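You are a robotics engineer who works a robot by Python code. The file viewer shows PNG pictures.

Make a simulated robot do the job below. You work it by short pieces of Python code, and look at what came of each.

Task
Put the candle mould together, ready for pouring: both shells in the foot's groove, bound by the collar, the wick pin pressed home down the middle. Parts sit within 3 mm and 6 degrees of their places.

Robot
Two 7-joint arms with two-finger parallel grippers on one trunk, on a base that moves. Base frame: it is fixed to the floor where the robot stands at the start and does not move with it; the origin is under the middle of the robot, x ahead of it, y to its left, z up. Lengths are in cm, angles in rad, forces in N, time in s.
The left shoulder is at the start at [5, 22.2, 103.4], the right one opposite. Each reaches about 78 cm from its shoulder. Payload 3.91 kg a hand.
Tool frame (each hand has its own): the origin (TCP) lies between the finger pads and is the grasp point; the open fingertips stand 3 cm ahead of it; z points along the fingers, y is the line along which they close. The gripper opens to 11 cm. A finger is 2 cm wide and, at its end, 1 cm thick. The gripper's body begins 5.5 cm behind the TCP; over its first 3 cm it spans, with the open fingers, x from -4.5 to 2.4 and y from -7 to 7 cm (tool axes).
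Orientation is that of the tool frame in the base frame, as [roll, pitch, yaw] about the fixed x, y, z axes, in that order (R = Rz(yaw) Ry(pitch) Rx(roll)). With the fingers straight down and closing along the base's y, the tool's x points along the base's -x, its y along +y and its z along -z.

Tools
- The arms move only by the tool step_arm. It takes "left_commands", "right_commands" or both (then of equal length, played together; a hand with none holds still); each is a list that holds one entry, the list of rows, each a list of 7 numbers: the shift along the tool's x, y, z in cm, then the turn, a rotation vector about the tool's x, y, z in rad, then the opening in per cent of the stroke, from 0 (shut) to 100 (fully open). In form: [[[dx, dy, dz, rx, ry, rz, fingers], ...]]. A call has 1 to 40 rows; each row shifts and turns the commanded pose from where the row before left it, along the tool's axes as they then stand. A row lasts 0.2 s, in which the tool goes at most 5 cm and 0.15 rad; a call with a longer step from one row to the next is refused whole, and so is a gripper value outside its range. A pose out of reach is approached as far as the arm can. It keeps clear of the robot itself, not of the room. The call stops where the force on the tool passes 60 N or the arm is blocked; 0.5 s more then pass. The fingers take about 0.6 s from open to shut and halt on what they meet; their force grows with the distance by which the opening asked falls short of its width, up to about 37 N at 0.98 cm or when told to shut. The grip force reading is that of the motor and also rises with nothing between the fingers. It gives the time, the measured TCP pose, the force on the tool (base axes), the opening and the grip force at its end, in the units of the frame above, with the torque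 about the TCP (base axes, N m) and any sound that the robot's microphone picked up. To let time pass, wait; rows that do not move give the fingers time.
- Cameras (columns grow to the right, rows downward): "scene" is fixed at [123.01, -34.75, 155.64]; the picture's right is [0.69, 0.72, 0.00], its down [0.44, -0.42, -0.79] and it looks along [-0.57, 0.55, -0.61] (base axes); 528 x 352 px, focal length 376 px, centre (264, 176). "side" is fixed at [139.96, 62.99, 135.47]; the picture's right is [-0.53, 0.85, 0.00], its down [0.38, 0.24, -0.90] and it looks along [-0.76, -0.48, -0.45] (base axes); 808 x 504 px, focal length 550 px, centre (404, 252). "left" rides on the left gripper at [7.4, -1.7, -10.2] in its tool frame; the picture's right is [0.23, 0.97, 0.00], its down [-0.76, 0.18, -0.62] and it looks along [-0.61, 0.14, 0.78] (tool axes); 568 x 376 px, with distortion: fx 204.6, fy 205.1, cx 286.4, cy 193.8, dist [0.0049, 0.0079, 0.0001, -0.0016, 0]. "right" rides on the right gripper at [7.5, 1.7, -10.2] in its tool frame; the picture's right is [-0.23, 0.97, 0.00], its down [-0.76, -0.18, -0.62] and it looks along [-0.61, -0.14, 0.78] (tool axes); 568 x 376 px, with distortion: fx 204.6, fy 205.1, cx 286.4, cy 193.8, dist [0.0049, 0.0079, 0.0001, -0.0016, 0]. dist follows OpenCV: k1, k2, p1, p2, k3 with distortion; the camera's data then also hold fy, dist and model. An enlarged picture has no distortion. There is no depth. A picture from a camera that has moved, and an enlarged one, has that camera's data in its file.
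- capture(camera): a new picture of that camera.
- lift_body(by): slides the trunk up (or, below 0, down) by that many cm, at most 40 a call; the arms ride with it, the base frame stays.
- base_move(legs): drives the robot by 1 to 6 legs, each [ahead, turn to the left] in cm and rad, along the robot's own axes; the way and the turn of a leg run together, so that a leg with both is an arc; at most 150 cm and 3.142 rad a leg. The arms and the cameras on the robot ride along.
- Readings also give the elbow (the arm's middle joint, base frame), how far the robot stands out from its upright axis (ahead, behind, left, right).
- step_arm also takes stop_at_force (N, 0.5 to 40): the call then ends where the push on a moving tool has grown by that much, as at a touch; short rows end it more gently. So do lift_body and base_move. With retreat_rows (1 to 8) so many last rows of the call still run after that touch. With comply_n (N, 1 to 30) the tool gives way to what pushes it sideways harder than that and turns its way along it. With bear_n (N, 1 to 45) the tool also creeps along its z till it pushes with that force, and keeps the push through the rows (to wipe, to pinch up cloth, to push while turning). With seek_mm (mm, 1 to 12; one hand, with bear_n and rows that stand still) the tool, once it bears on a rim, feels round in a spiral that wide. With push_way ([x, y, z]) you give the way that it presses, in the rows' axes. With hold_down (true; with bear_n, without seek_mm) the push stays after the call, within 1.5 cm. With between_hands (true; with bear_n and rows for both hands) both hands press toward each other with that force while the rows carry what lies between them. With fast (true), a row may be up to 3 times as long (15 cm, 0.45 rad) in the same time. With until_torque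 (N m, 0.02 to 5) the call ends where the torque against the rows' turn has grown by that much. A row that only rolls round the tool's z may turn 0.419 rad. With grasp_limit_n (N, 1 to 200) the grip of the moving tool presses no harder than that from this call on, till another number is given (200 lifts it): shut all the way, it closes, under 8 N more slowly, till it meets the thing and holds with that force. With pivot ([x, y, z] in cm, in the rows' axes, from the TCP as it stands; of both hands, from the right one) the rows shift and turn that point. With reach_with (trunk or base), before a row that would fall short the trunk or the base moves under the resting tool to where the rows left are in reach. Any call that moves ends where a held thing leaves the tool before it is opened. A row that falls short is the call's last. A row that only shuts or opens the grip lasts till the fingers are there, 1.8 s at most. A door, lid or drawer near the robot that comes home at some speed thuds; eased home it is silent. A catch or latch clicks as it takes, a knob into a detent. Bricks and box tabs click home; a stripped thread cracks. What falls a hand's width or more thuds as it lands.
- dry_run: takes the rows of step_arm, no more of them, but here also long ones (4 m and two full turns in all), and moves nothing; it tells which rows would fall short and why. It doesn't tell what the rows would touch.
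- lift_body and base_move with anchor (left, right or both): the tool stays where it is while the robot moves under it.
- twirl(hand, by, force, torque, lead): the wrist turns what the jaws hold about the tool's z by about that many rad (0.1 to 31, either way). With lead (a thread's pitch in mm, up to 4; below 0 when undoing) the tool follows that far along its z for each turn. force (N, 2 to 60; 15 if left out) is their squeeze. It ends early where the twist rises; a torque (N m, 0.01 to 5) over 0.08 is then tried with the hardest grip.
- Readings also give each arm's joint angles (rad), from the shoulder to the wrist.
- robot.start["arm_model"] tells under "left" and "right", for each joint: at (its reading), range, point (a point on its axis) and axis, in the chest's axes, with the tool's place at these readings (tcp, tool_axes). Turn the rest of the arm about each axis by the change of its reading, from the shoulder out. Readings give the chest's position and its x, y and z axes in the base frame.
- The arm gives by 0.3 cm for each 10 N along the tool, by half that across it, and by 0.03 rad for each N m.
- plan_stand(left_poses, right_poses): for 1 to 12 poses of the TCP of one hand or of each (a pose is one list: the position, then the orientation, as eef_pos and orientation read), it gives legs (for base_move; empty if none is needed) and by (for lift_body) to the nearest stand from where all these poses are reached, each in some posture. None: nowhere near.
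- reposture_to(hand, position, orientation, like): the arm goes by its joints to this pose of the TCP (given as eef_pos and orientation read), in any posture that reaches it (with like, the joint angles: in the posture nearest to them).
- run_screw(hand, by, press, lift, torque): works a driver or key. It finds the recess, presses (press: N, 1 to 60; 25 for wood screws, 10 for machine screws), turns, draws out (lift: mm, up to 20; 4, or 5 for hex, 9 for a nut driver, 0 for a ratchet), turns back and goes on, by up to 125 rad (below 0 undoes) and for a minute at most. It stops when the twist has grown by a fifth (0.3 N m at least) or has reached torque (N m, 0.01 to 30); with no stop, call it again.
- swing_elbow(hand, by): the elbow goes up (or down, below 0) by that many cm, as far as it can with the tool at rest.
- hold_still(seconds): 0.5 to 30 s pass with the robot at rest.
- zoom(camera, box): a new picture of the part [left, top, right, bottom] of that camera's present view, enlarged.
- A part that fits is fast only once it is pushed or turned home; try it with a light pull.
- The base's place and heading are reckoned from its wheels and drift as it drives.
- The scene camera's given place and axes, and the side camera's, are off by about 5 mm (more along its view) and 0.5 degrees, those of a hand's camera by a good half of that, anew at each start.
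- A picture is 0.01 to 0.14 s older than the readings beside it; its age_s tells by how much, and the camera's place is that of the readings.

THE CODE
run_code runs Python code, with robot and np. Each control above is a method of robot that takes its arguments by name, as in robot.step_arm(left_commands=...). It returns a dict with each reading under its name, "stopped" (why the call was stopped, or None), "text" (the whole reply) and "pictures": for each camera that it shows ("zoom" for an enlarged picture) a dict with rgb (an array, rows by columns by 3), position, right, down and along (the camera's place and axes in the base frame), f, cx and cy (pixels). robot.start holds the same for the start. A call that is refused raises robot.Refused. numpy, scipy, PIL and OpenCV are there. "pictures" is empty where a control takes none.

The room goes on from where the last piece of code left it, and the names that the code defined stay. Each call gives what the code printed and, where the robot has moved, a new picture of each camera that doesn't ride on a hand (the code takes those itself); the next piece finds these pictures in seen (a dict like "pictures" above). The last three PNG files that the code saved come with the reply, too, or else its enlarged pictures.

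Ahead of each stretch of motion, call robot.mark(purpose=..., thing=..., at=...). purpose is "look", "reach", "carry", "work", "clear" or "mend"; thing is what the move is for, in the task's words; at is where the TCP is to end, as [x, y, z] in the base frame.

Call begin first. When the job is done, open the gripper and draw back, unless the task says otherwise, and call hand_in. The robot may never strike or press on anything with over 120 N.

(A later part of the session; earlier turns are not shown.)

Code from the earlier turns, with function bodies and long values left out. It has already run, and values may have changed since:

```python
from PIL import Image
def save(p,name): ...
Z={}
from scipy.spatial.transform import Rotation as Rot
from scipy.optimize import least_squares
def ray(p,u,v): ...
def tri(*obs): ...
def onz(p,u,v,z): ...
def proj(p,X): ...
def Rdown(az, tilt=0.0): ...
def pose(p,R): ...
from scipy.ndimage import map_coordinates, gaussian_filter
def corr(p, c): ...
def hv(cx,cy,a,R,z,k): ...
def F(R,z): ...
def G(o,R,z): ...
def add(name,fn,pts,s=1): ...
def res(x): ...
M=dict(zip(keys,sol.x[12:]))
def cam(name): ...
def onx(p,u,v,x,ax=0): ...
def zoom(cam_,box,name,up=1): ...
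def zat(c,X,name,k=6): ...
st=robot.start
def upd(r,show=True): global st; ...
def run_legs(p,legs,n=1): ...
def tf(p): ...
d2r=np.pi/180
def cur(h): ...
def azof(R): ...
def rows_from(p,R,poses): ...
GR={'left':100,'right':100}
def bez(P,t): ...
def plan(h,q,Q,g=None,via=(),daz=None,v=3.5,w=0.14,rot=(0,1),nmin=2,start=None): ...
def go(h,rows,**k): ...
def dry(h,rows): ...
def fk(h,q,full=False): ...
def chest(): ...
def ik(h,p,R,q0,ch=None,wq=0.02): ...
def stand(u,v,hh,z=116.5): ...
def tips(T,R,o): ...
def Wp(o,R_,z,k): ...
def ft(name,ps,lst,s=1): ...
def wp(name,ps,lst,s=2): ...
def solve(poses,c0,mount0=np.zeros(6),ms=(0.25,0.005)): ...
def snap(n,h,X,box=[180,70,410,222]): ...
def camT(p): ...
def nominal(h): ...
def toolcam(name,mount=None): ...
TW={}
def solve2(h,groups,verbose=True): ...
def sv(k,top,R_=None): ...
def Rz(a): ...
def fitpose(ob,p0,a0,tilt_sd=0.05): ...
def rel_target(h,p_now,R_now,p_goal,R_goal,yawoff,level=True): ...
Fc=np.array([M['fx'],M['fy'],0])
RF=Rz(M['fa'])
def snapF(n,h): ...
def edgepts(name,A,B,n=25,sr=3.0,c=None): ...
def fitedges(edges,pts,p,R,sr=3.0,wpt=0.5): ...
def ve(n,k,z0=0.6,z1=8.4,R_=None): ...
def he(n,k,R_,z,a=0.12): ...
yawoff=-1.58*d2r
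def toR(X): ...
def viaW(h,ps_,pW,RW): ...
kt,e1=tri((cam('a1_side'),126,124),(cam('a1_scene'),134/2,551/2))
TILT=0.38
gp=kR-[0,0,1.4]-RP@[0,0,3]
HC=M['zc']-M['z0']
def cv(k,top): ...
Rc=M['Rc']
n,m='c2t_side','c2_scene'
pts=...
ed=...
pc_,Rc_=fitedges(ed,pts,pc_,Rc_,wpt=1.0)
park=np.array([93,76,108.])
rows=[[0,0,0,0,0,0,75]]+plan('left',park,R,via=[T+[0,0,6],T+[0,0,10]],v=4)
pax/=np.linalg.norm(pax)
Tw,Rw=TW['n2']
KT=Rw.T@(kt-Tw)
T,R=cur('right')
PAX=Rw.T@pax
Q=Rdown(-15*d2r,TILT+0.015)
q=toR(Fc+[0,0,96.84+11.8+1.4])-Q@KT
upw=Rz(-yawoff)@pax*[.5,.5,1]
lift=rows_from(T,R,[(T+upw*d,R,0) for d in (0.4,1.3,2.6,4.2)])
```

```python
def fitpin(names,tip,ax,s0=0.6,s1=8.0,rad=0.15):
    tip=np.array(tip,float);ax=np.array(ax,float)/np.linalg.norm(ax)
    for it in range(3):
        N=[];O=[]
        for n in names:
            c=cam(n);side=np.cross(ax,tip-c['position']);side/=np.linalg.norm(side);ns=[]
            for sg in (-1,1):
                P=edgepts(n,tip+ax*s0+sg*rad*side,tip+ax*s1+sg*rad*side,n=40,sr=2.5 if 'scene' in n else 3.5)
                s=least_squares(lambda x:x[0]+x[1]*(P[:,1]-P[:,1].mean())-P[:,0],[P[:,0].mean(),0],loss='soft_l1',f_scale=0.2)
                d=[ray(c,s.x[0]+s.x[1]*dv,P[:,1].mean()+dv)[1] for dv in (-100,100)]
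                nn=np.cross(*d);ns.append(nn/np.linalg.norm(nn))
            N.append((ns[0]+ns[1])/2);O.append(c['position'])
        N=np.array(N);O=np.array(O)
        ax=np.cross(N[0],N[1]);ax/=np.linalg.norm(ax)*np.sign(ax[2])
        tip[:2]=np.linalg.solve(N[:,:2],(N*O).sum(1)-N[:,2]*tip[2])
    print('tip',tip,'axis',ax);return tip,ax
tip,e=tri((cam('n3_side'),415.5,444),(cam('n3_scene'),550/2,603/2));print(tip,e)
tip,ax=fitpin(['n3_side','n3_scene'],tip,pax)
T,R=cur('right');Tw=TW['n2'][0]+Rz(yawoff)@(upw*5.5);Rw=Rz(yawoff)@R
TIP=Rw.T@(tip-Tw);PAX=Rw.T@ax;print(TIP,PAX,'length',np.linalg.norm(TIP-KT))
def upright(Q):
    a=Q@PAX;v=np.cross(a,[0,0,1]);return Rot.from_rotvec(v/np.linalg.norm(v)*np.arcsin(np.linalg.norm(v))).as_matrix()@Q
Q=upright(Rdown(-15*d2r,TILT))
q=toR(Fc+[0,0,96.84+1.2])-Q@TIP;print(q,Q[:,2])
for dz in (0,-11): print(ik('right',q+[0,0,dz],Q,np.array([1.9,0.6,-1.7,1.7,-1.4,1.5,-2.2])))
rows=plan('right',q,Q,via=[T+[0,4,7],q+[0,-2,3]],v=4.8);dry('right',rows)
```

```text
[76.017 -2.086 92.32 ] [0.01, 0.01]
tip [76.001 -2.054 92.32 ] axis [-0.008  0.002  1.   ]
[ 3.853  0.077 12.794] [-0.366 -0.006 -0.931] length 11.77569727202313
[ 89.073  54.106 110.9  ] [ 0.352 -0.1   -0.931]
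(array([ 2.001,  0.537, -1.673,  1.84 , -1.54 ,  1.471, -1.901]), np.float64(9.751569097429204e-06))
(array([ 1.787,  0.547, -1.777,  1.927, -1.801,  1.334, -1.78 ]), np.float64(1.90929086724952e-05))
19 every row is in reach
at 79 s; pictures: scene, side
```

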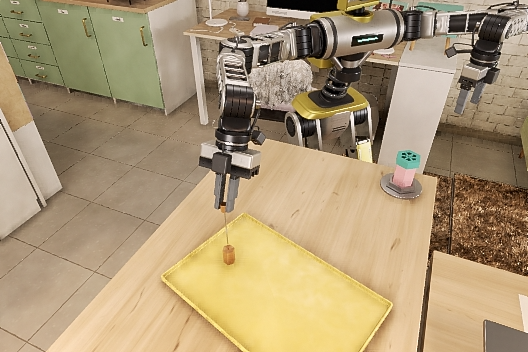

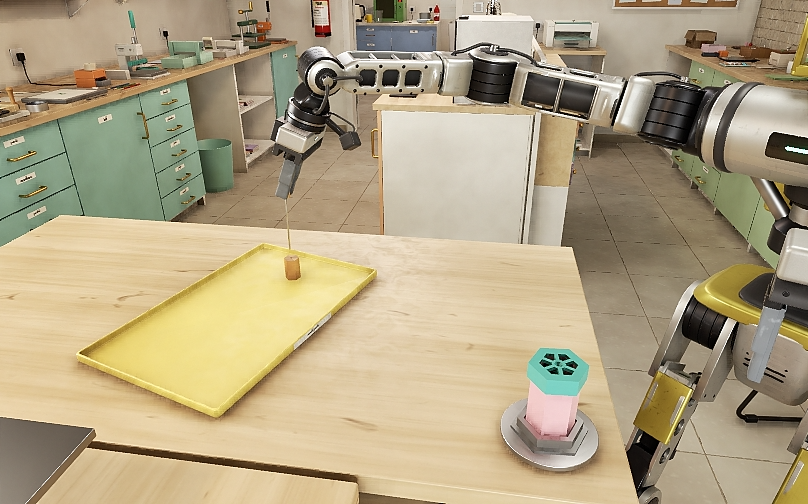

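```python
r=go('right',rows)
zat('side',Fc+[0,0,101],'n4',5);zat('scene',Fc+[0,0,101],'n4');zoom('right',[180,50,410,202],'n4_right',2);
```

```text
stop: None | t 82.9 right [ 89.07  54.13 110.83] az -15.35 z [ 0.349 -0.102 -0.932] F [0.0, 0.8, 0.4] M [0.01, -0.01, -0.03] open 1.41 37.1 q [2.047, 0.525, -1.724, 1.838, -1.508, 1.436, -1.894] chest [48.1, 76.49, 116.32]
    ["right joints allow a turn about the tool's z of: [4.887, -1.047]"]
at 83 s; pictures: scene, side, n4_side.png, n4_scene.png, n4_right.png
```

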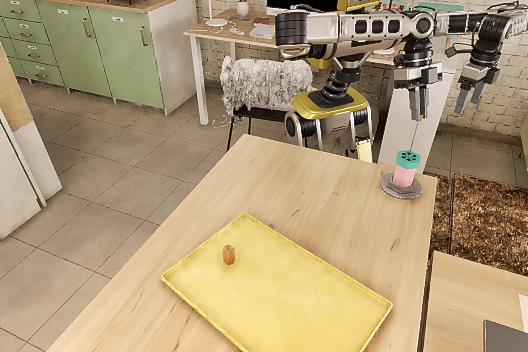

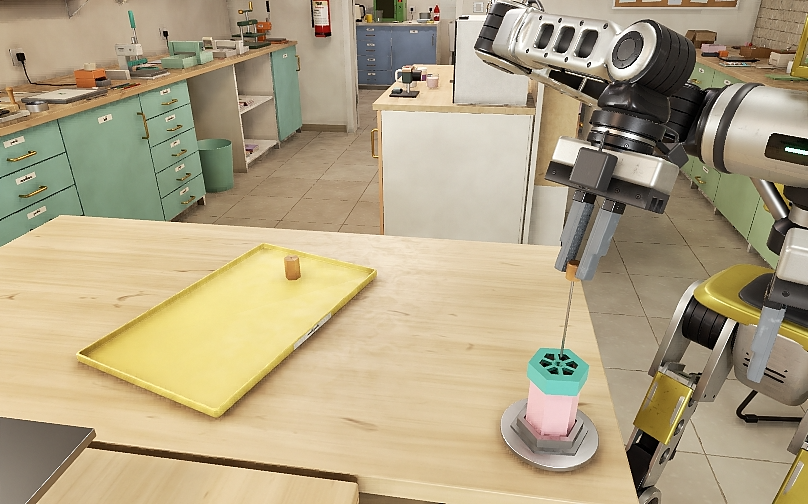

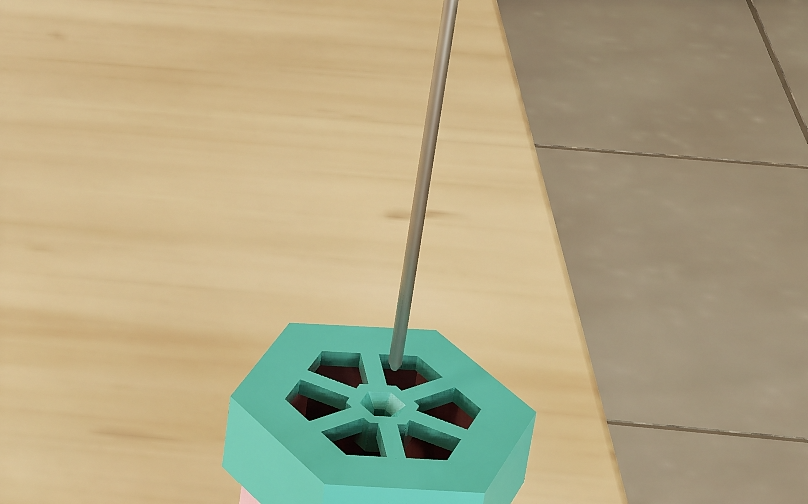

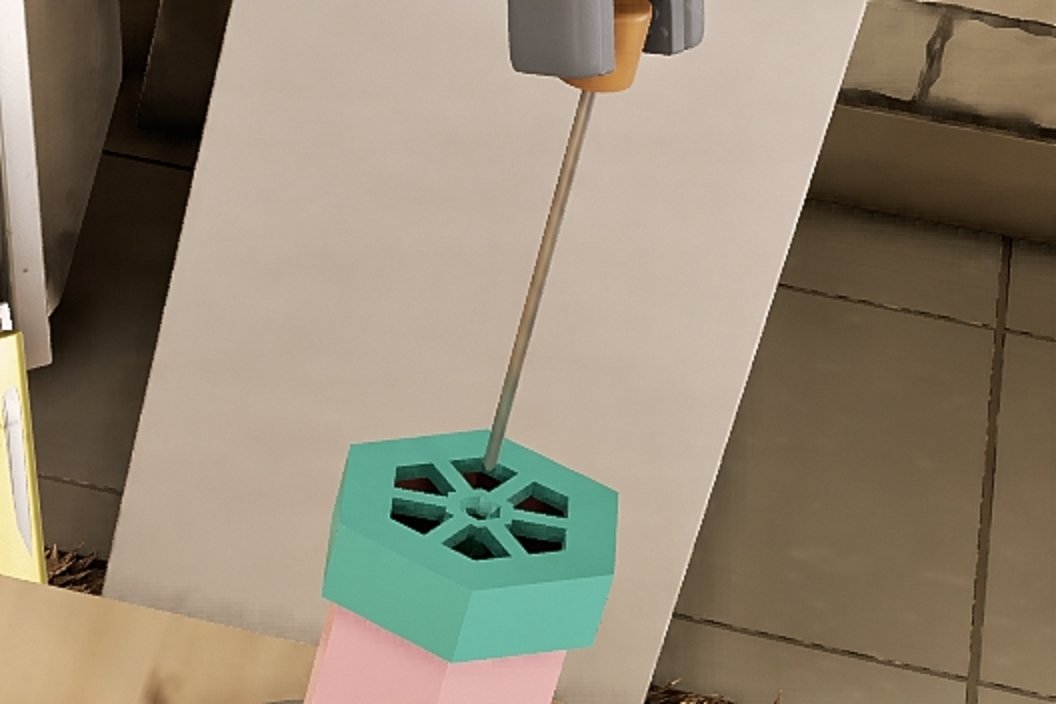

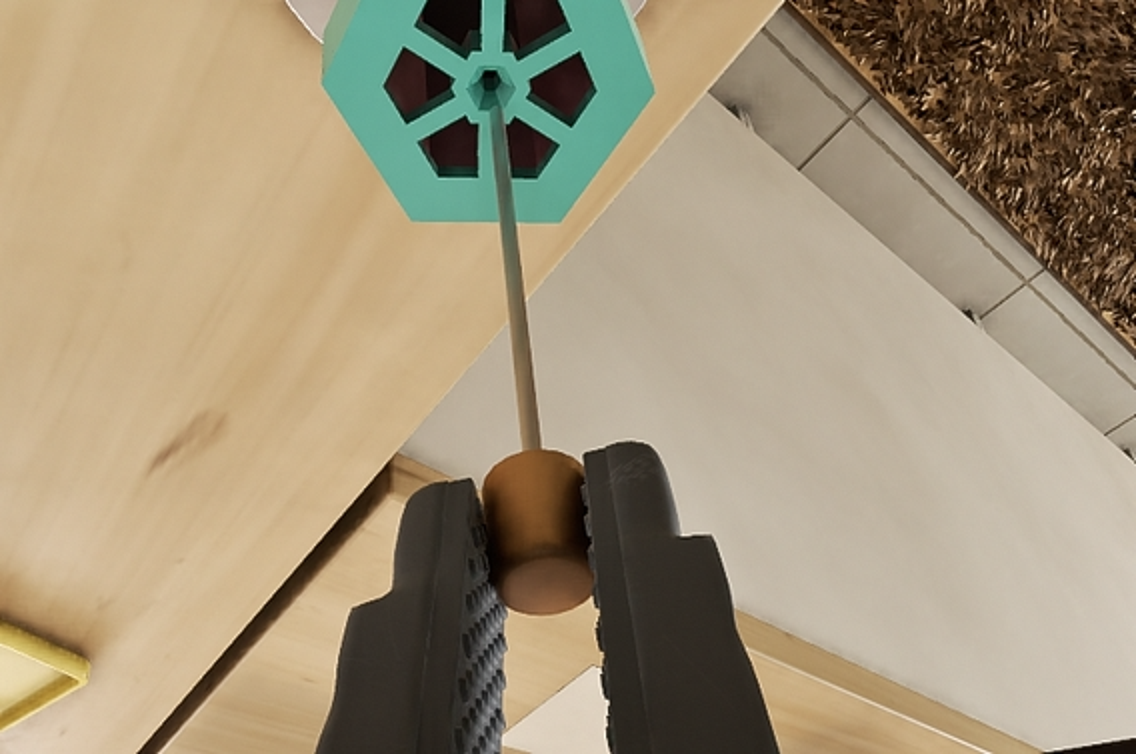

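```python
n,m='n4_side','n4_scene'
tip,e=tri((cam(n),394.5,371),(cam(m),489/2,470/2));print(tip,e)
tp,e=tri((cam(n),451,0),(cam(m),575/2,140/2))
tip,ax=fitpin([n,m],tip,[0,0,1],1.6,8.5)
pts=[(n,cv(0,1),324,484),(n,cv(1,1),484,493),(n,cv(2,1),536,412),(n,cv(3,1),436,330),(n,cv(4,1),290,323),(n,cv(5,1),230,396),
 (m,cv(0,1),613,574),(m,cv(1,1),618,493),(m,cv(2,1),488,429),(m,cv(3,1),351,445),(m,cv(5,1),470,590),(m,cv(0,0),593,647),(m,cv(5,0),451,664),(m,cv(4,0),322,594)]
ed=[he(n,k,Rc,HC) for k in (1,2,4)]+[he(m,5,Rc,HC),he(m,0,Rc,HC),he(m,5,Rc,-0.05),he(m,2,Rc,HC),he(m,4,Rc,-0.05)]
pc_,Rc_=fitedges(ed,pts,pc_,Rc_,wpt=1.0);hole=pc_+Rc_@[0,0,HC];print('hole',hole,'tip-hole',tip-hole)
```

```text
[88.549 51.005 97.768] [0.0, 0.0]
tip [88.526 50.988 97.768] axis [-0.012  0.001  1.   ]
edge res [(24, 0.1), (25, 0.12), (25, 0.06), (25, 0.08), (25, 0.06), (25, -0.07), (25, -0.2), (25, -0.05)]
in foot frame [-0.012  0.006 94.888] yaw -0.23 axis [0.001 0.002 1.   ]
hole [88.637 50.873 96.843] tip-hole [-0.112  0.115  0.925]
at 83 s; pictures: none, as the robot has not moved
```

```python
def shaft_profile(name,tip,ax,ss):
    c=cam(name);img=Z[name]['rgb'].astype(float);side=np.cross(ax,tip-c['position']);side/=np.linalg.norm(side);out=[]
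    o=np.linspace(-0.35,0.35,141)
    for s_ in ss:
        pr=0
        for ds in np.linspace(-.15,.15,7):
            P=proj(c,tip+ax*(s_+ds)+o[:,None]*side)-0.5
            pr=pr+np.stack([map_coordinates(img[...,k],[P[:,1],P[:,0]],order=1) for k in range(3)],1)/7
        out.append(pr)
    return np.array(out),side
ims=[]
for nm in (n,m):
    pr,side=shaft_profile(nm,tip,np.array([0,0,1.]),np.linspace(9,0,180));print(nm,side);ims.append(pr)
    for i in (10,40,70,100,130,145):
        g=pr[i].mean(1);bg=(g[:10].mean()+g[-10:].mean())/2;d=bg-g;k=np.where(d>0.3*d.max())[0]
        print('  s %.1f'%(9-9*i/179),(k[[0,-1]]-70)*0.005,round((k[[0,-1]].mean()-70)*0.005,3))
Image.fromarray(np.hstack(ims).astype(np.uint8)).resize((846,540)).save('prof.png')
```

```text
n4_side [ 0.226 -0.974  0.   ]
  s 8.5 [-0.175  0.035] -0.07
  s 7.0 [-0.17   0.115] -0.028
  s 5.5 [-0.165  0.12 ] -0.022
  s 4.0 [-0.16  0.13] -0.015
  s 2.5 [-0.15   0.135] -0.008
  s 1.7 [-0.15  0.14] -0.005
n4_scene [-0.929 -0.371  0.   ]
  s 8.5 [-0.055  0.24 ] 0.092
  s 7.0 [-0.075  0.225] 0.075
  s 5.5 [-0.085  0.205] 0.06
  s 4.0 [-0.11  0.19] 0.04
  s 2.5 [-0.125  0.17 ] 0.022
  s 1.7 [-0.13   0.165] 0.018
at 83 s; pictures: prof.png
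```

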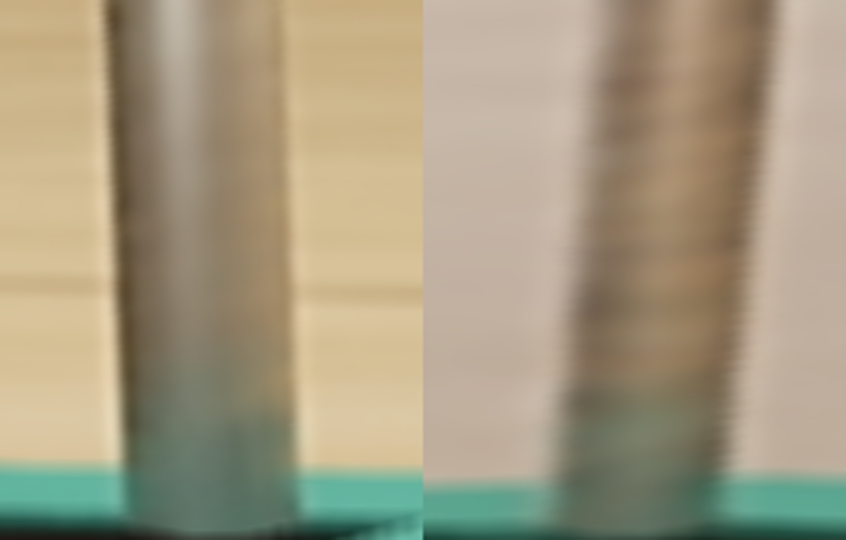

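```python
OFFS=TIP
v=np.cross([0,0,1],ax);Rp=Rot.from_rotvec(v).as_matrix()
q,Q=rel_target('right',tip,Rp,[88.64,50.868,97.05],np.eye(3),yawoff);T,R=cur('right');print(q-T)
poses=[(T+(q-T)*[.75,.75,.45],R@Rot.from_rotvec(Rot.from_matrix(R.T@Q).as_rotvec()*.75).as_matrix(),0),(q,Q,0)]+[(q-[0,0,d],Q,0) for d in np.linspace(0.4,8.7,18)]
robot.mark(purpose='carry',thing='wick pin',at=[float(q[0]),float(q[1]),float(q[2]-8.7)])
r=go('right',rows_from(T,R,poses),stop_at_force=7)
zat('side',Fc+[0,0,97],'n5',6);zat('scene',Fc+[0,0,97],'n5');zoom('right',[180,70,410,222],'n5_right',2);
```

```text
[ 0.28  -0.121 -0.706]
stop: None | t 87.4 right [ 89.4   53.82 101.4 ] az -14.92 z [ 0.34  -0.1   -0.935] F [-0.9, 0.7, -0.2] M [0.0, 0.0, -0.02] open 1.41 36.8 q [1.894, 0.522, -1.848, 1.897, -1.698, 1.288, -1.808] chest [48.1, 76.5, 116.28]
    ["right joints allow a turn about the tool's z of: [4.887, -1.222]"]
at 87 s; pictures: scene, side, n5_side.png, n5_scene.png, n5_right.png
```

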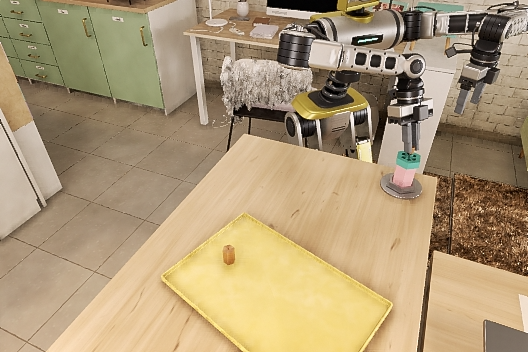

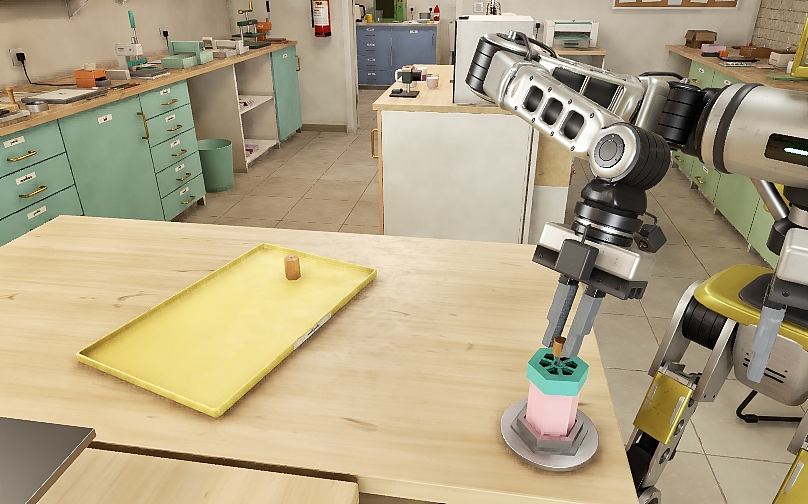

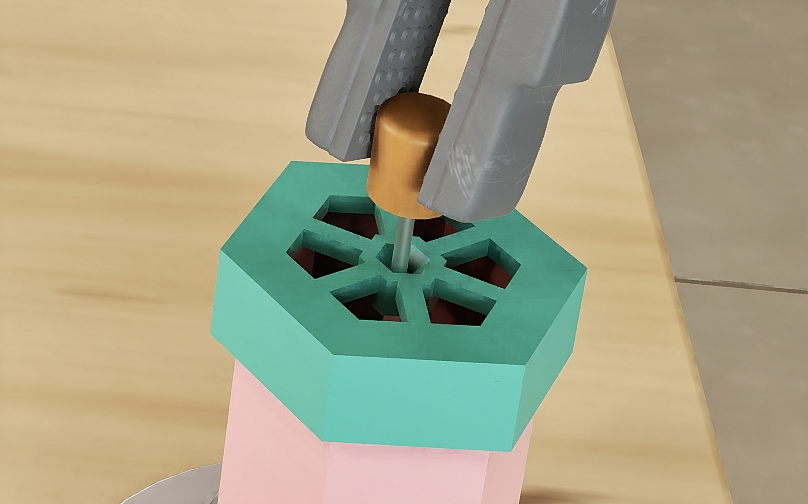

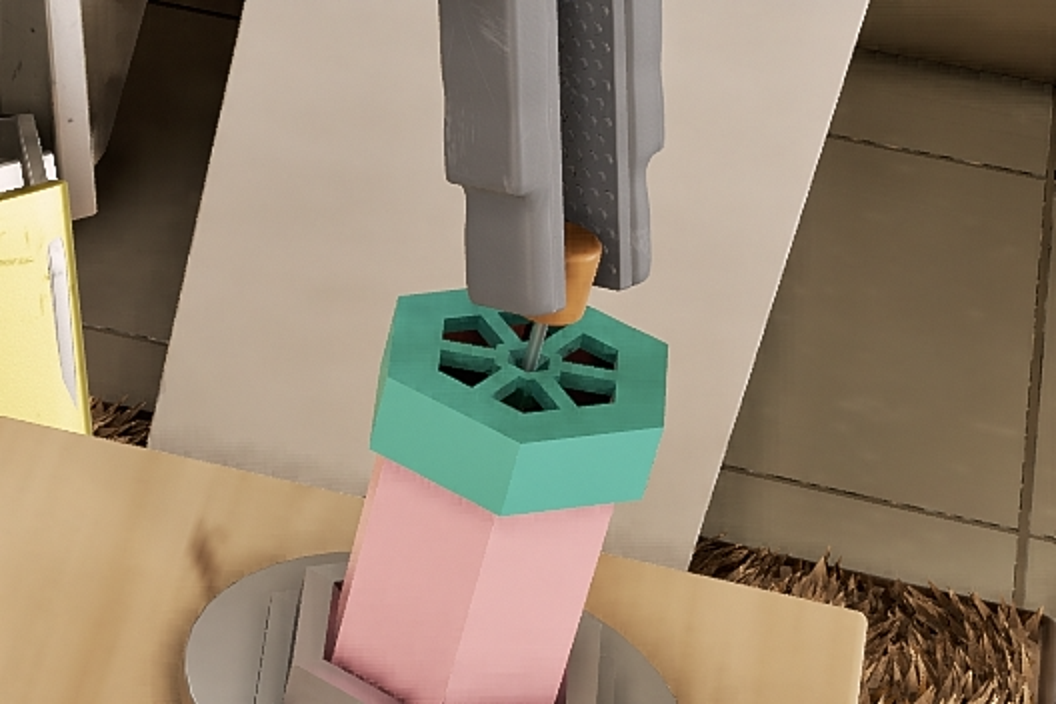

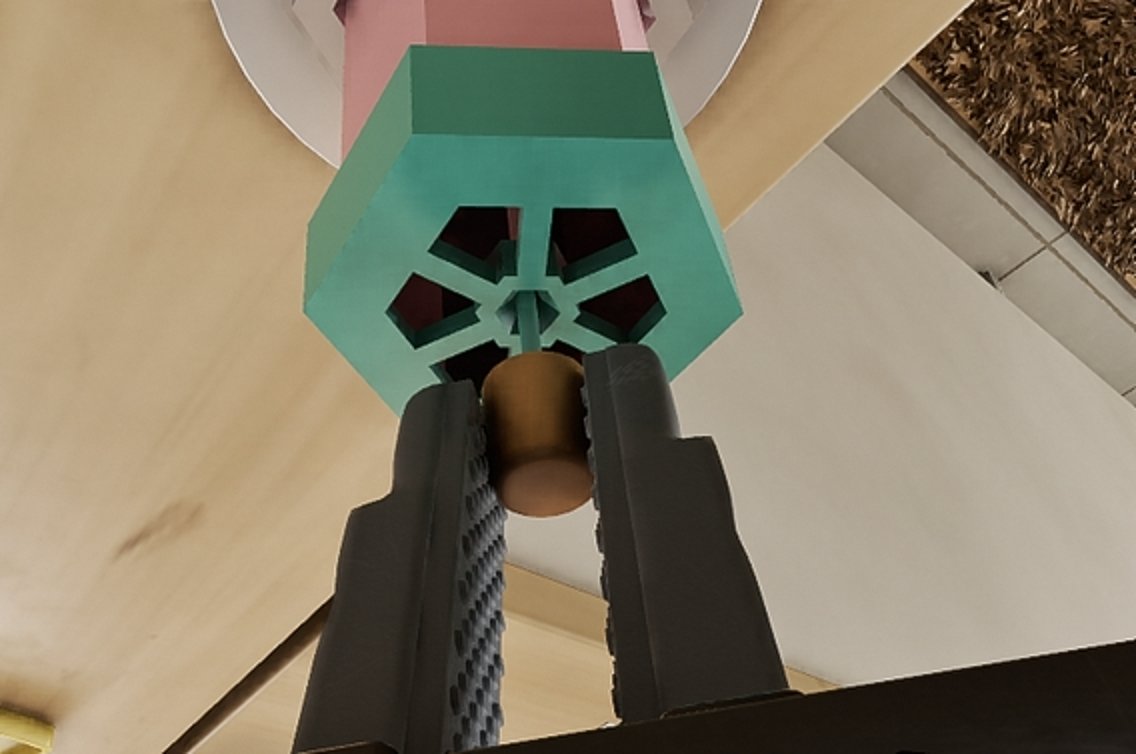

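```python
T,R=cur('right');dn=[float(x) for x in R.T@[0,0,-1]]
robot.mark(purpose='work',thing='wick pin',at=[float(T[0]),float(T[1]),float(T[2]-1.35)])
rows=rows_from(T,R,[(T+[-0.03,0.07,0],R,0)])+[[0,0,0,0,0,0,0]]*7
r=go('right',rows,bear_n=15,push_way=dn)
zat('side',Fc+[0,0,97],'n6',6);zat('scene',Fc+[0,0,97],'n6');zoom('right',[180,70,410,222],'n6_right',2);
```

```text
stop: None | t 89.2 right [ 89.51  54.12 100.22] az -14.91 z [ 0.35  -0.105 -0.931] F [-0.9, -1.0, 15.7] M [-0.12, -0.04, -0.02] open 1.41 37.2 q [1.869, 0.517, -1.864, 1.908, -1.744, 1.271, -1.778] chest [47.97, 76.54, 116.25]
    ['left_mean force: [-0.18, -0.21, 0.05]', 'right_mean force: [-1.18, -0.63, 9.35]', "right joints allow a turn about the tool's z of: [4.887, -1.222]", 'heard: snap']
at 89 s; pictures: scene, side, n6_side.png, n6_scene.png, n6_right.png
```

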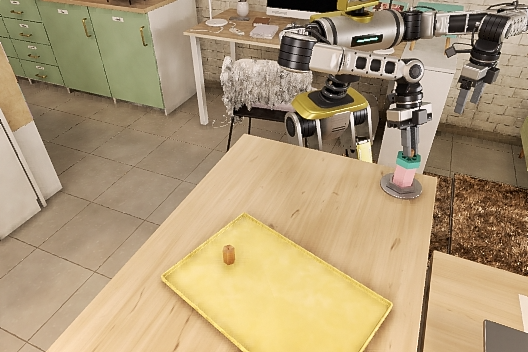

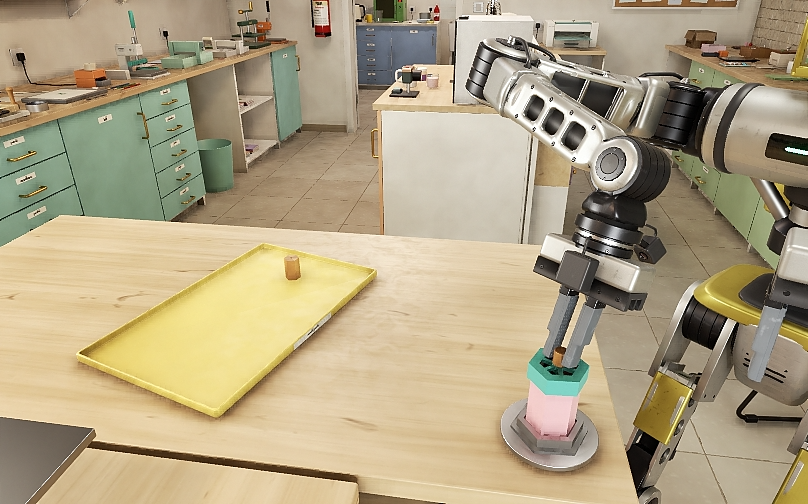

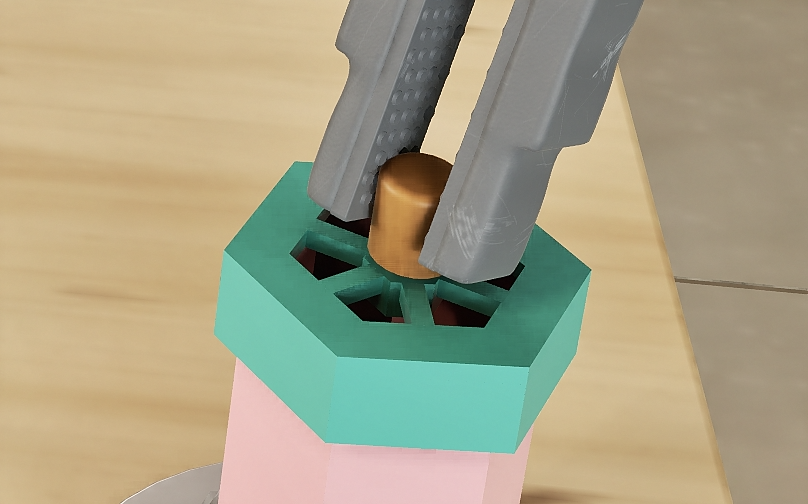

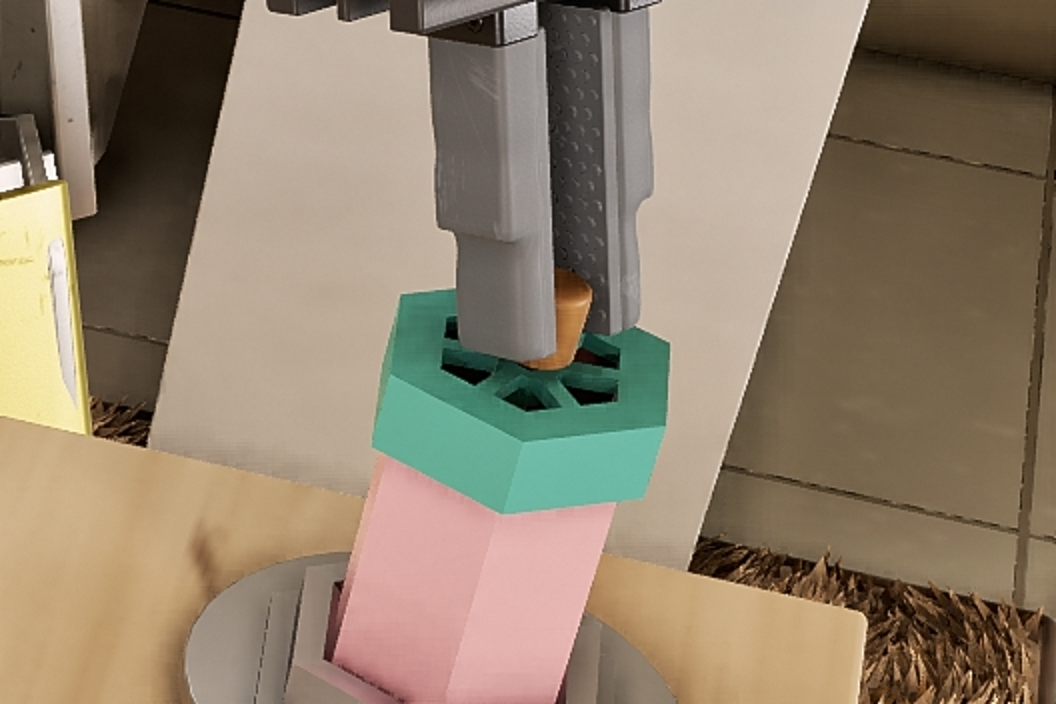

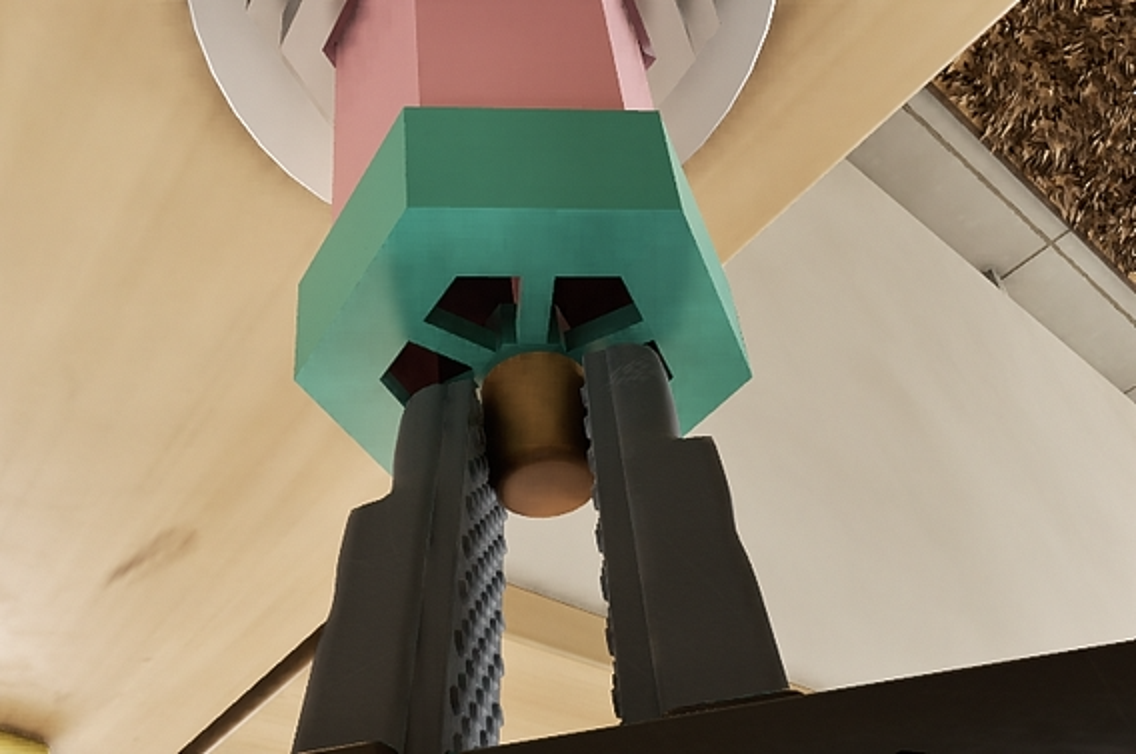

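```python
T,R=cur('right')
robot.mark(purpose='work',thing='wick pin',at=[float(x) for x in T])
rows=rows_from(T,R,[(T+[0,0,0.32],R,0),(T+[0,0,0.53],R,0)])+[[0,0,0,0,0,0,0]]*3
r=go('right',rows)
zat('side',Fc+[0,0,97],'n7',6);
```

```text
stop: None | t 90.3 right [ 89.56  54.08 100.23] az -15.03 z [ 0.345 -0.102 -0.933] F [-0.4, -0.2, 5.2] M [-0.1, 0.02, -0.01] open 1.41 36.8 q [1.869, 0.518, -1.862, 1.906, -1.74, 1.271, -1.782] chest [48.06, 76.51, 116.16]
    ['left_mean force: [-0.1, -0.06, 0.17]', 'right_mean force: [-0.69, -0.64, 6.32]', "right joints allow a turn about the tool's z of: [4.887, -1.222]"]
at 90 s; pictures: scene, side, n7_side.png
```

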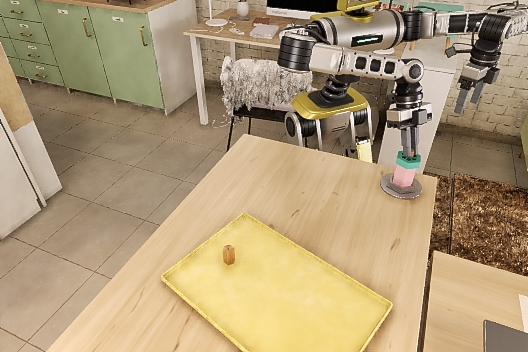

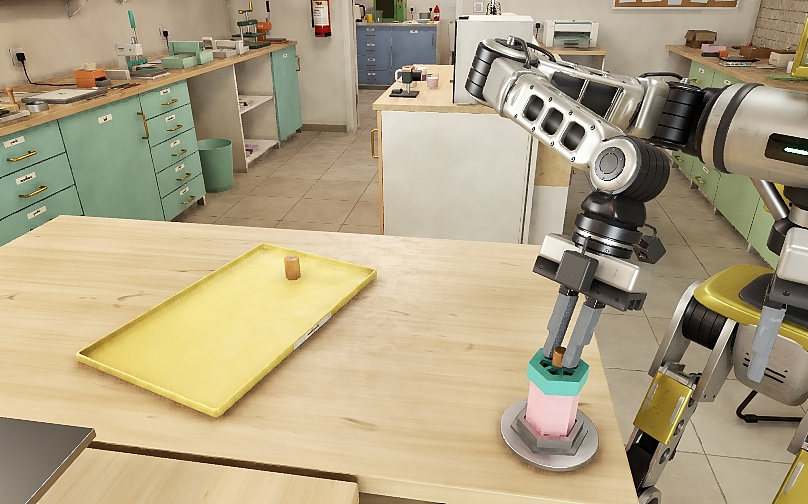

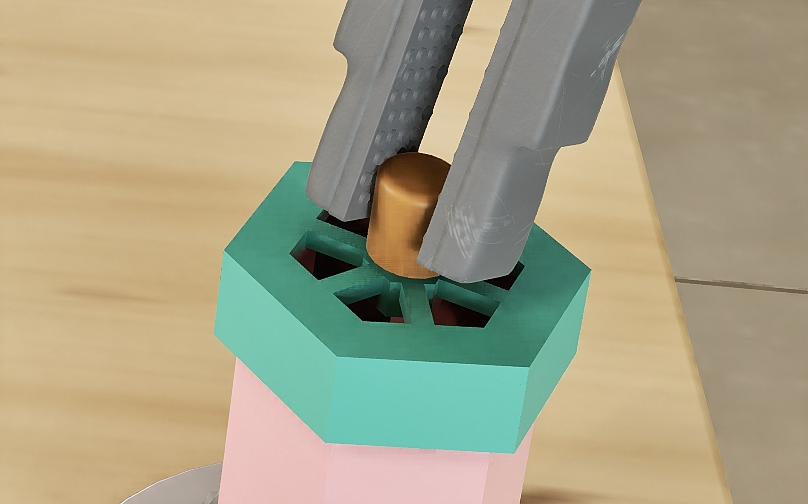

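```python
T,R=cur('right')
rows=rows_from(T,R,[(T+[0,0,0.25],R,0),(T+[0,0,0.42],R,0)])+[[0,0,0,0,0,0,0]]*4
r=go('right',rows)
zat('side',Fc+[0,0,97],'n8',6);
```

```text
stop: None | t 91.6 right [ 89.44  54.14 100.09] az -14.91 z [ 0.342 -0.098 -0.934] F [0.4, 0.0, -6.3] M [-0.01, -0.03, 0.0] open 1.41 36.9 q [1.869, 0.518, -1.859, 1.902, -1.733, 1.272, -1.787] chest [48.27, 76.53, 116.24]
    ['left_mean force: [0.08, 0.35, -0.38]', 'right_mean force: [0.57, -0.42, -4.4]', "right joints allow a turn about the tool's z of: [4.887, -1.222]"]
at 92 s; pictures: scene, side, n8_side.png
```

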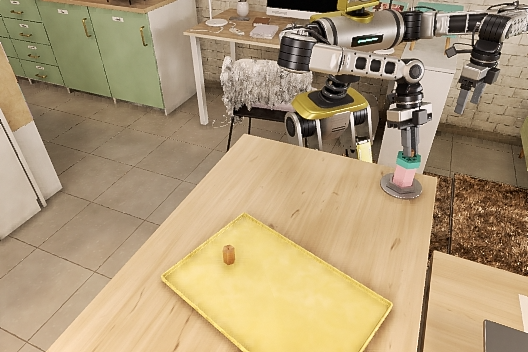

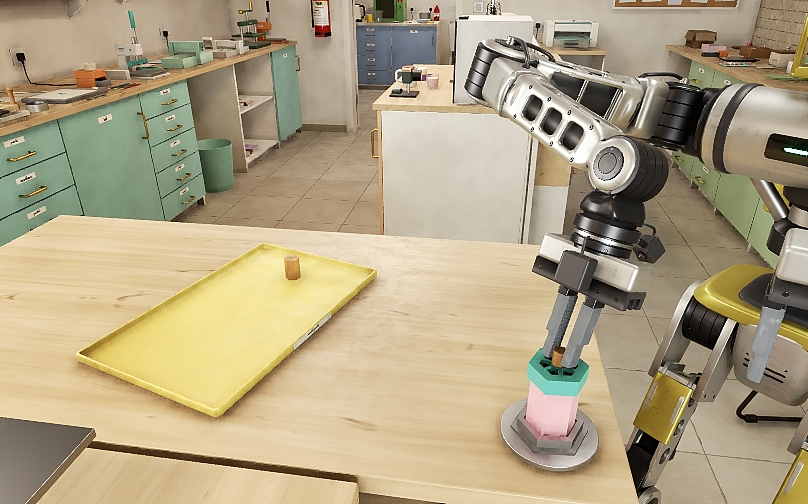

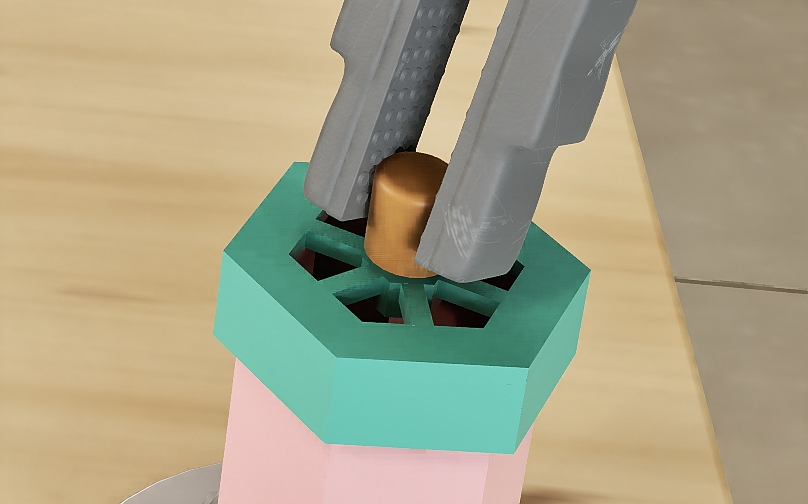

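```python
T,R=cur('right');end=np.array([82,45,112.])
robot.mark(purpose='clear',thing='wick pin',at=[float(x) for x in end])
GR['right']=40
rows=rows_from(T,R,[(T-[0,0,0.15],R,25),(T-[0,0,0.15],R,40)])+plan('right',end,R,g=70,via=[T+[-1,0,8]],start=(T-[0,0,0.15],R))
r=go('right',rows)
zat('side',Fc+[0,0,92.5],'f',3.6);zat('scene',Fc+[0,0,93],'f',5.5);zat('side',[80,0,88],'tr',3);
```

```text
stop: None | t 94.2 right [ 82.07  44.96 112.27] az -15.24 z [ 0.339 -0.101 -0.936] F [0.3, 0.7, -0.3] M [0.0, 0.0, 0.03] open 7.75 0.2 q [2.121, 0.916, -1.717, 2.063, -1.461, 1.51, -2.061] chest [48.16, 76.46, 116.32]
    ["right joints allow a turn about the tool's z of: [5.061, -0.873]"]
at 94 s; pictures: scene, side, f_side.png, f_scene.png, tr_side.png
```

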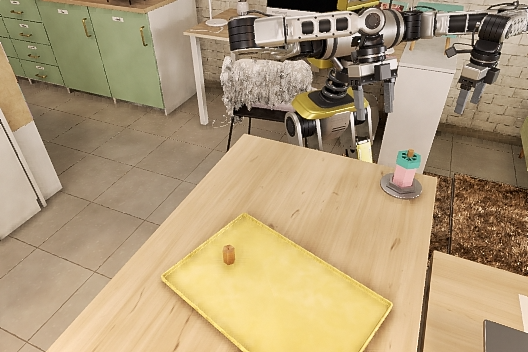

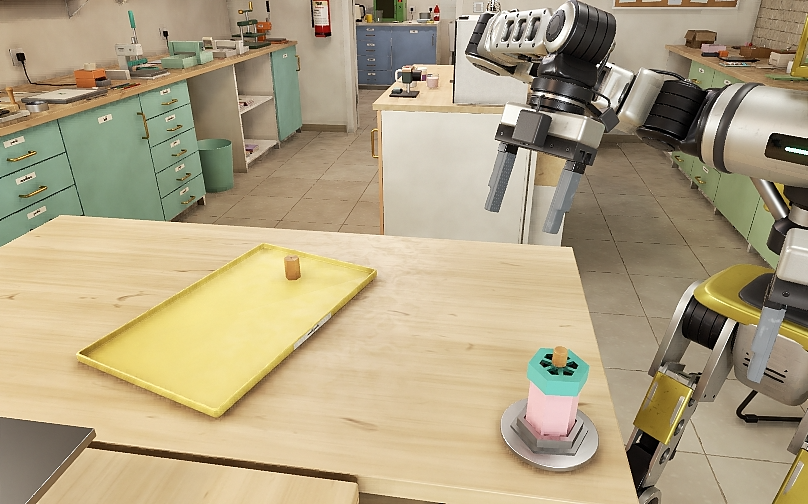

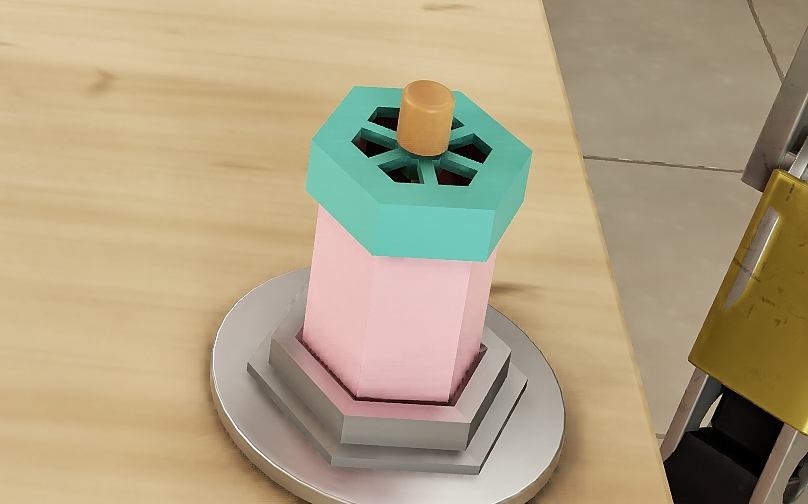

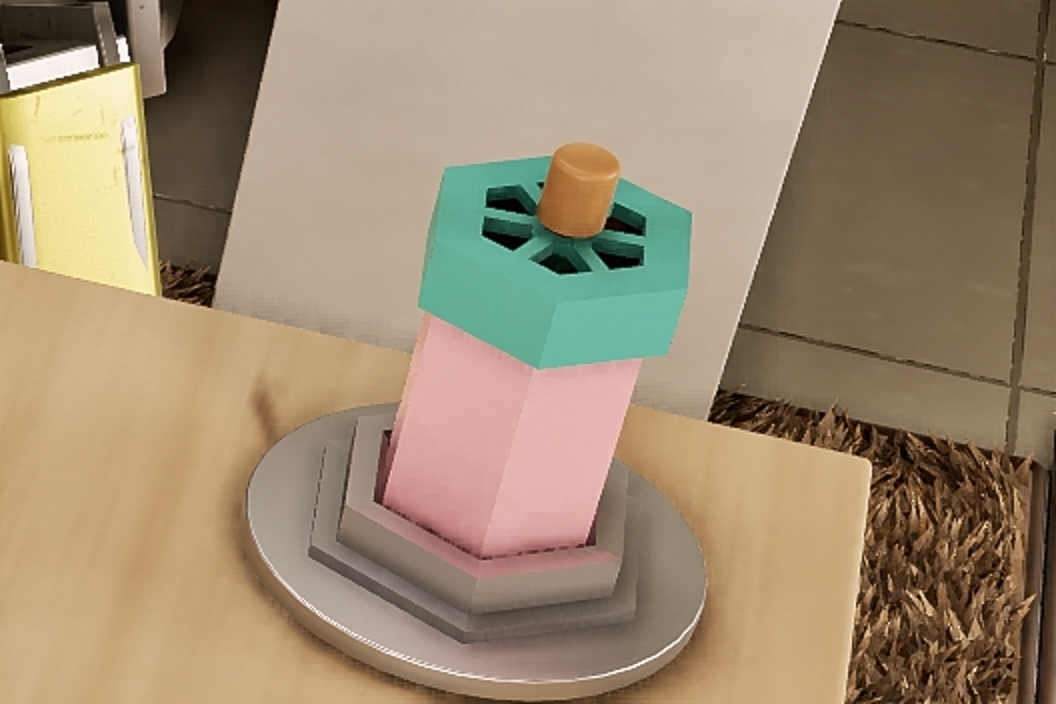

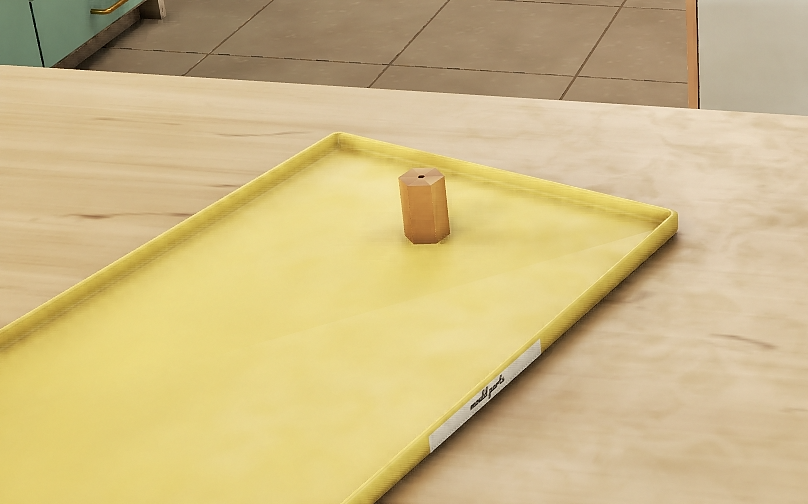

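```python
n,m='f_side','f_scene'
k,e=tri((cam(n),428,93),(cam(m),587/2,160/2));print('knob top',k-Fc,e,'tip z',k[2]-11.78,'foot underside',M['z5'],'plug top',M['z3'])
pts=[(n,cv(0,1),379,203),(n,cv(1,1),494,210),(n,cv(2,1),532,152),(n,cv(4,1),354,86),(n,cv(5,1),311,139),(m,cv(0,1),688,287),(m,cv(1,1),692,212),(m,cv(3,1),444,168),(m,cv(5,0),539,370),(m,cv(0,0),669,354)]
ed=[he(n,k,Rc,HC) for k in (0,5,2,4)]+[he(m,5,Rc,HC),he(m,0,Rc,HC),he(m,5,Rc,-0.05),he(m,4,Rc,-0.05)]
fitedges(ed,pts,pc_,Rc_,wpt=1.0)
fitedges([ve(n,1,1.6,6.3),ve(n,2,2,6.3),ve(n,5,1.6,6.3),ve(m,0,1.6,6.5),ve(m,5,1.6,6.5)],[],Fc+[0,0,87.56],RF);
```

```text
knob top [ 0.154  0.027 98.892] [0.02, 0.02] tip z 87.11159397911747 foot underside 87.07165063864414 plug top 87.97382677683115
edge res [(25, 0.08), (25, -0.03), (25, 0.04), (25, -0.04), (25, 0.1), (25, 0.03), (25, -0.06), (25, -0.04)]
in foot frame [ 0.054  0.045 94.906] yaw -0.25 axis [0.005 0.003 1.   ]
edge res [(25, 0.48), (21, 0.19), (25, -1.66), (25, 0.2), (25, -0.32)]
in foot frame [ 0.03   0.022 87.56 ] yaw -0.45 axis [0.003 0.002 1.   ]
at 94 s; pictures: none, as the robot has not moved
```

Request:
hand_in()

```text
Handed in.
```

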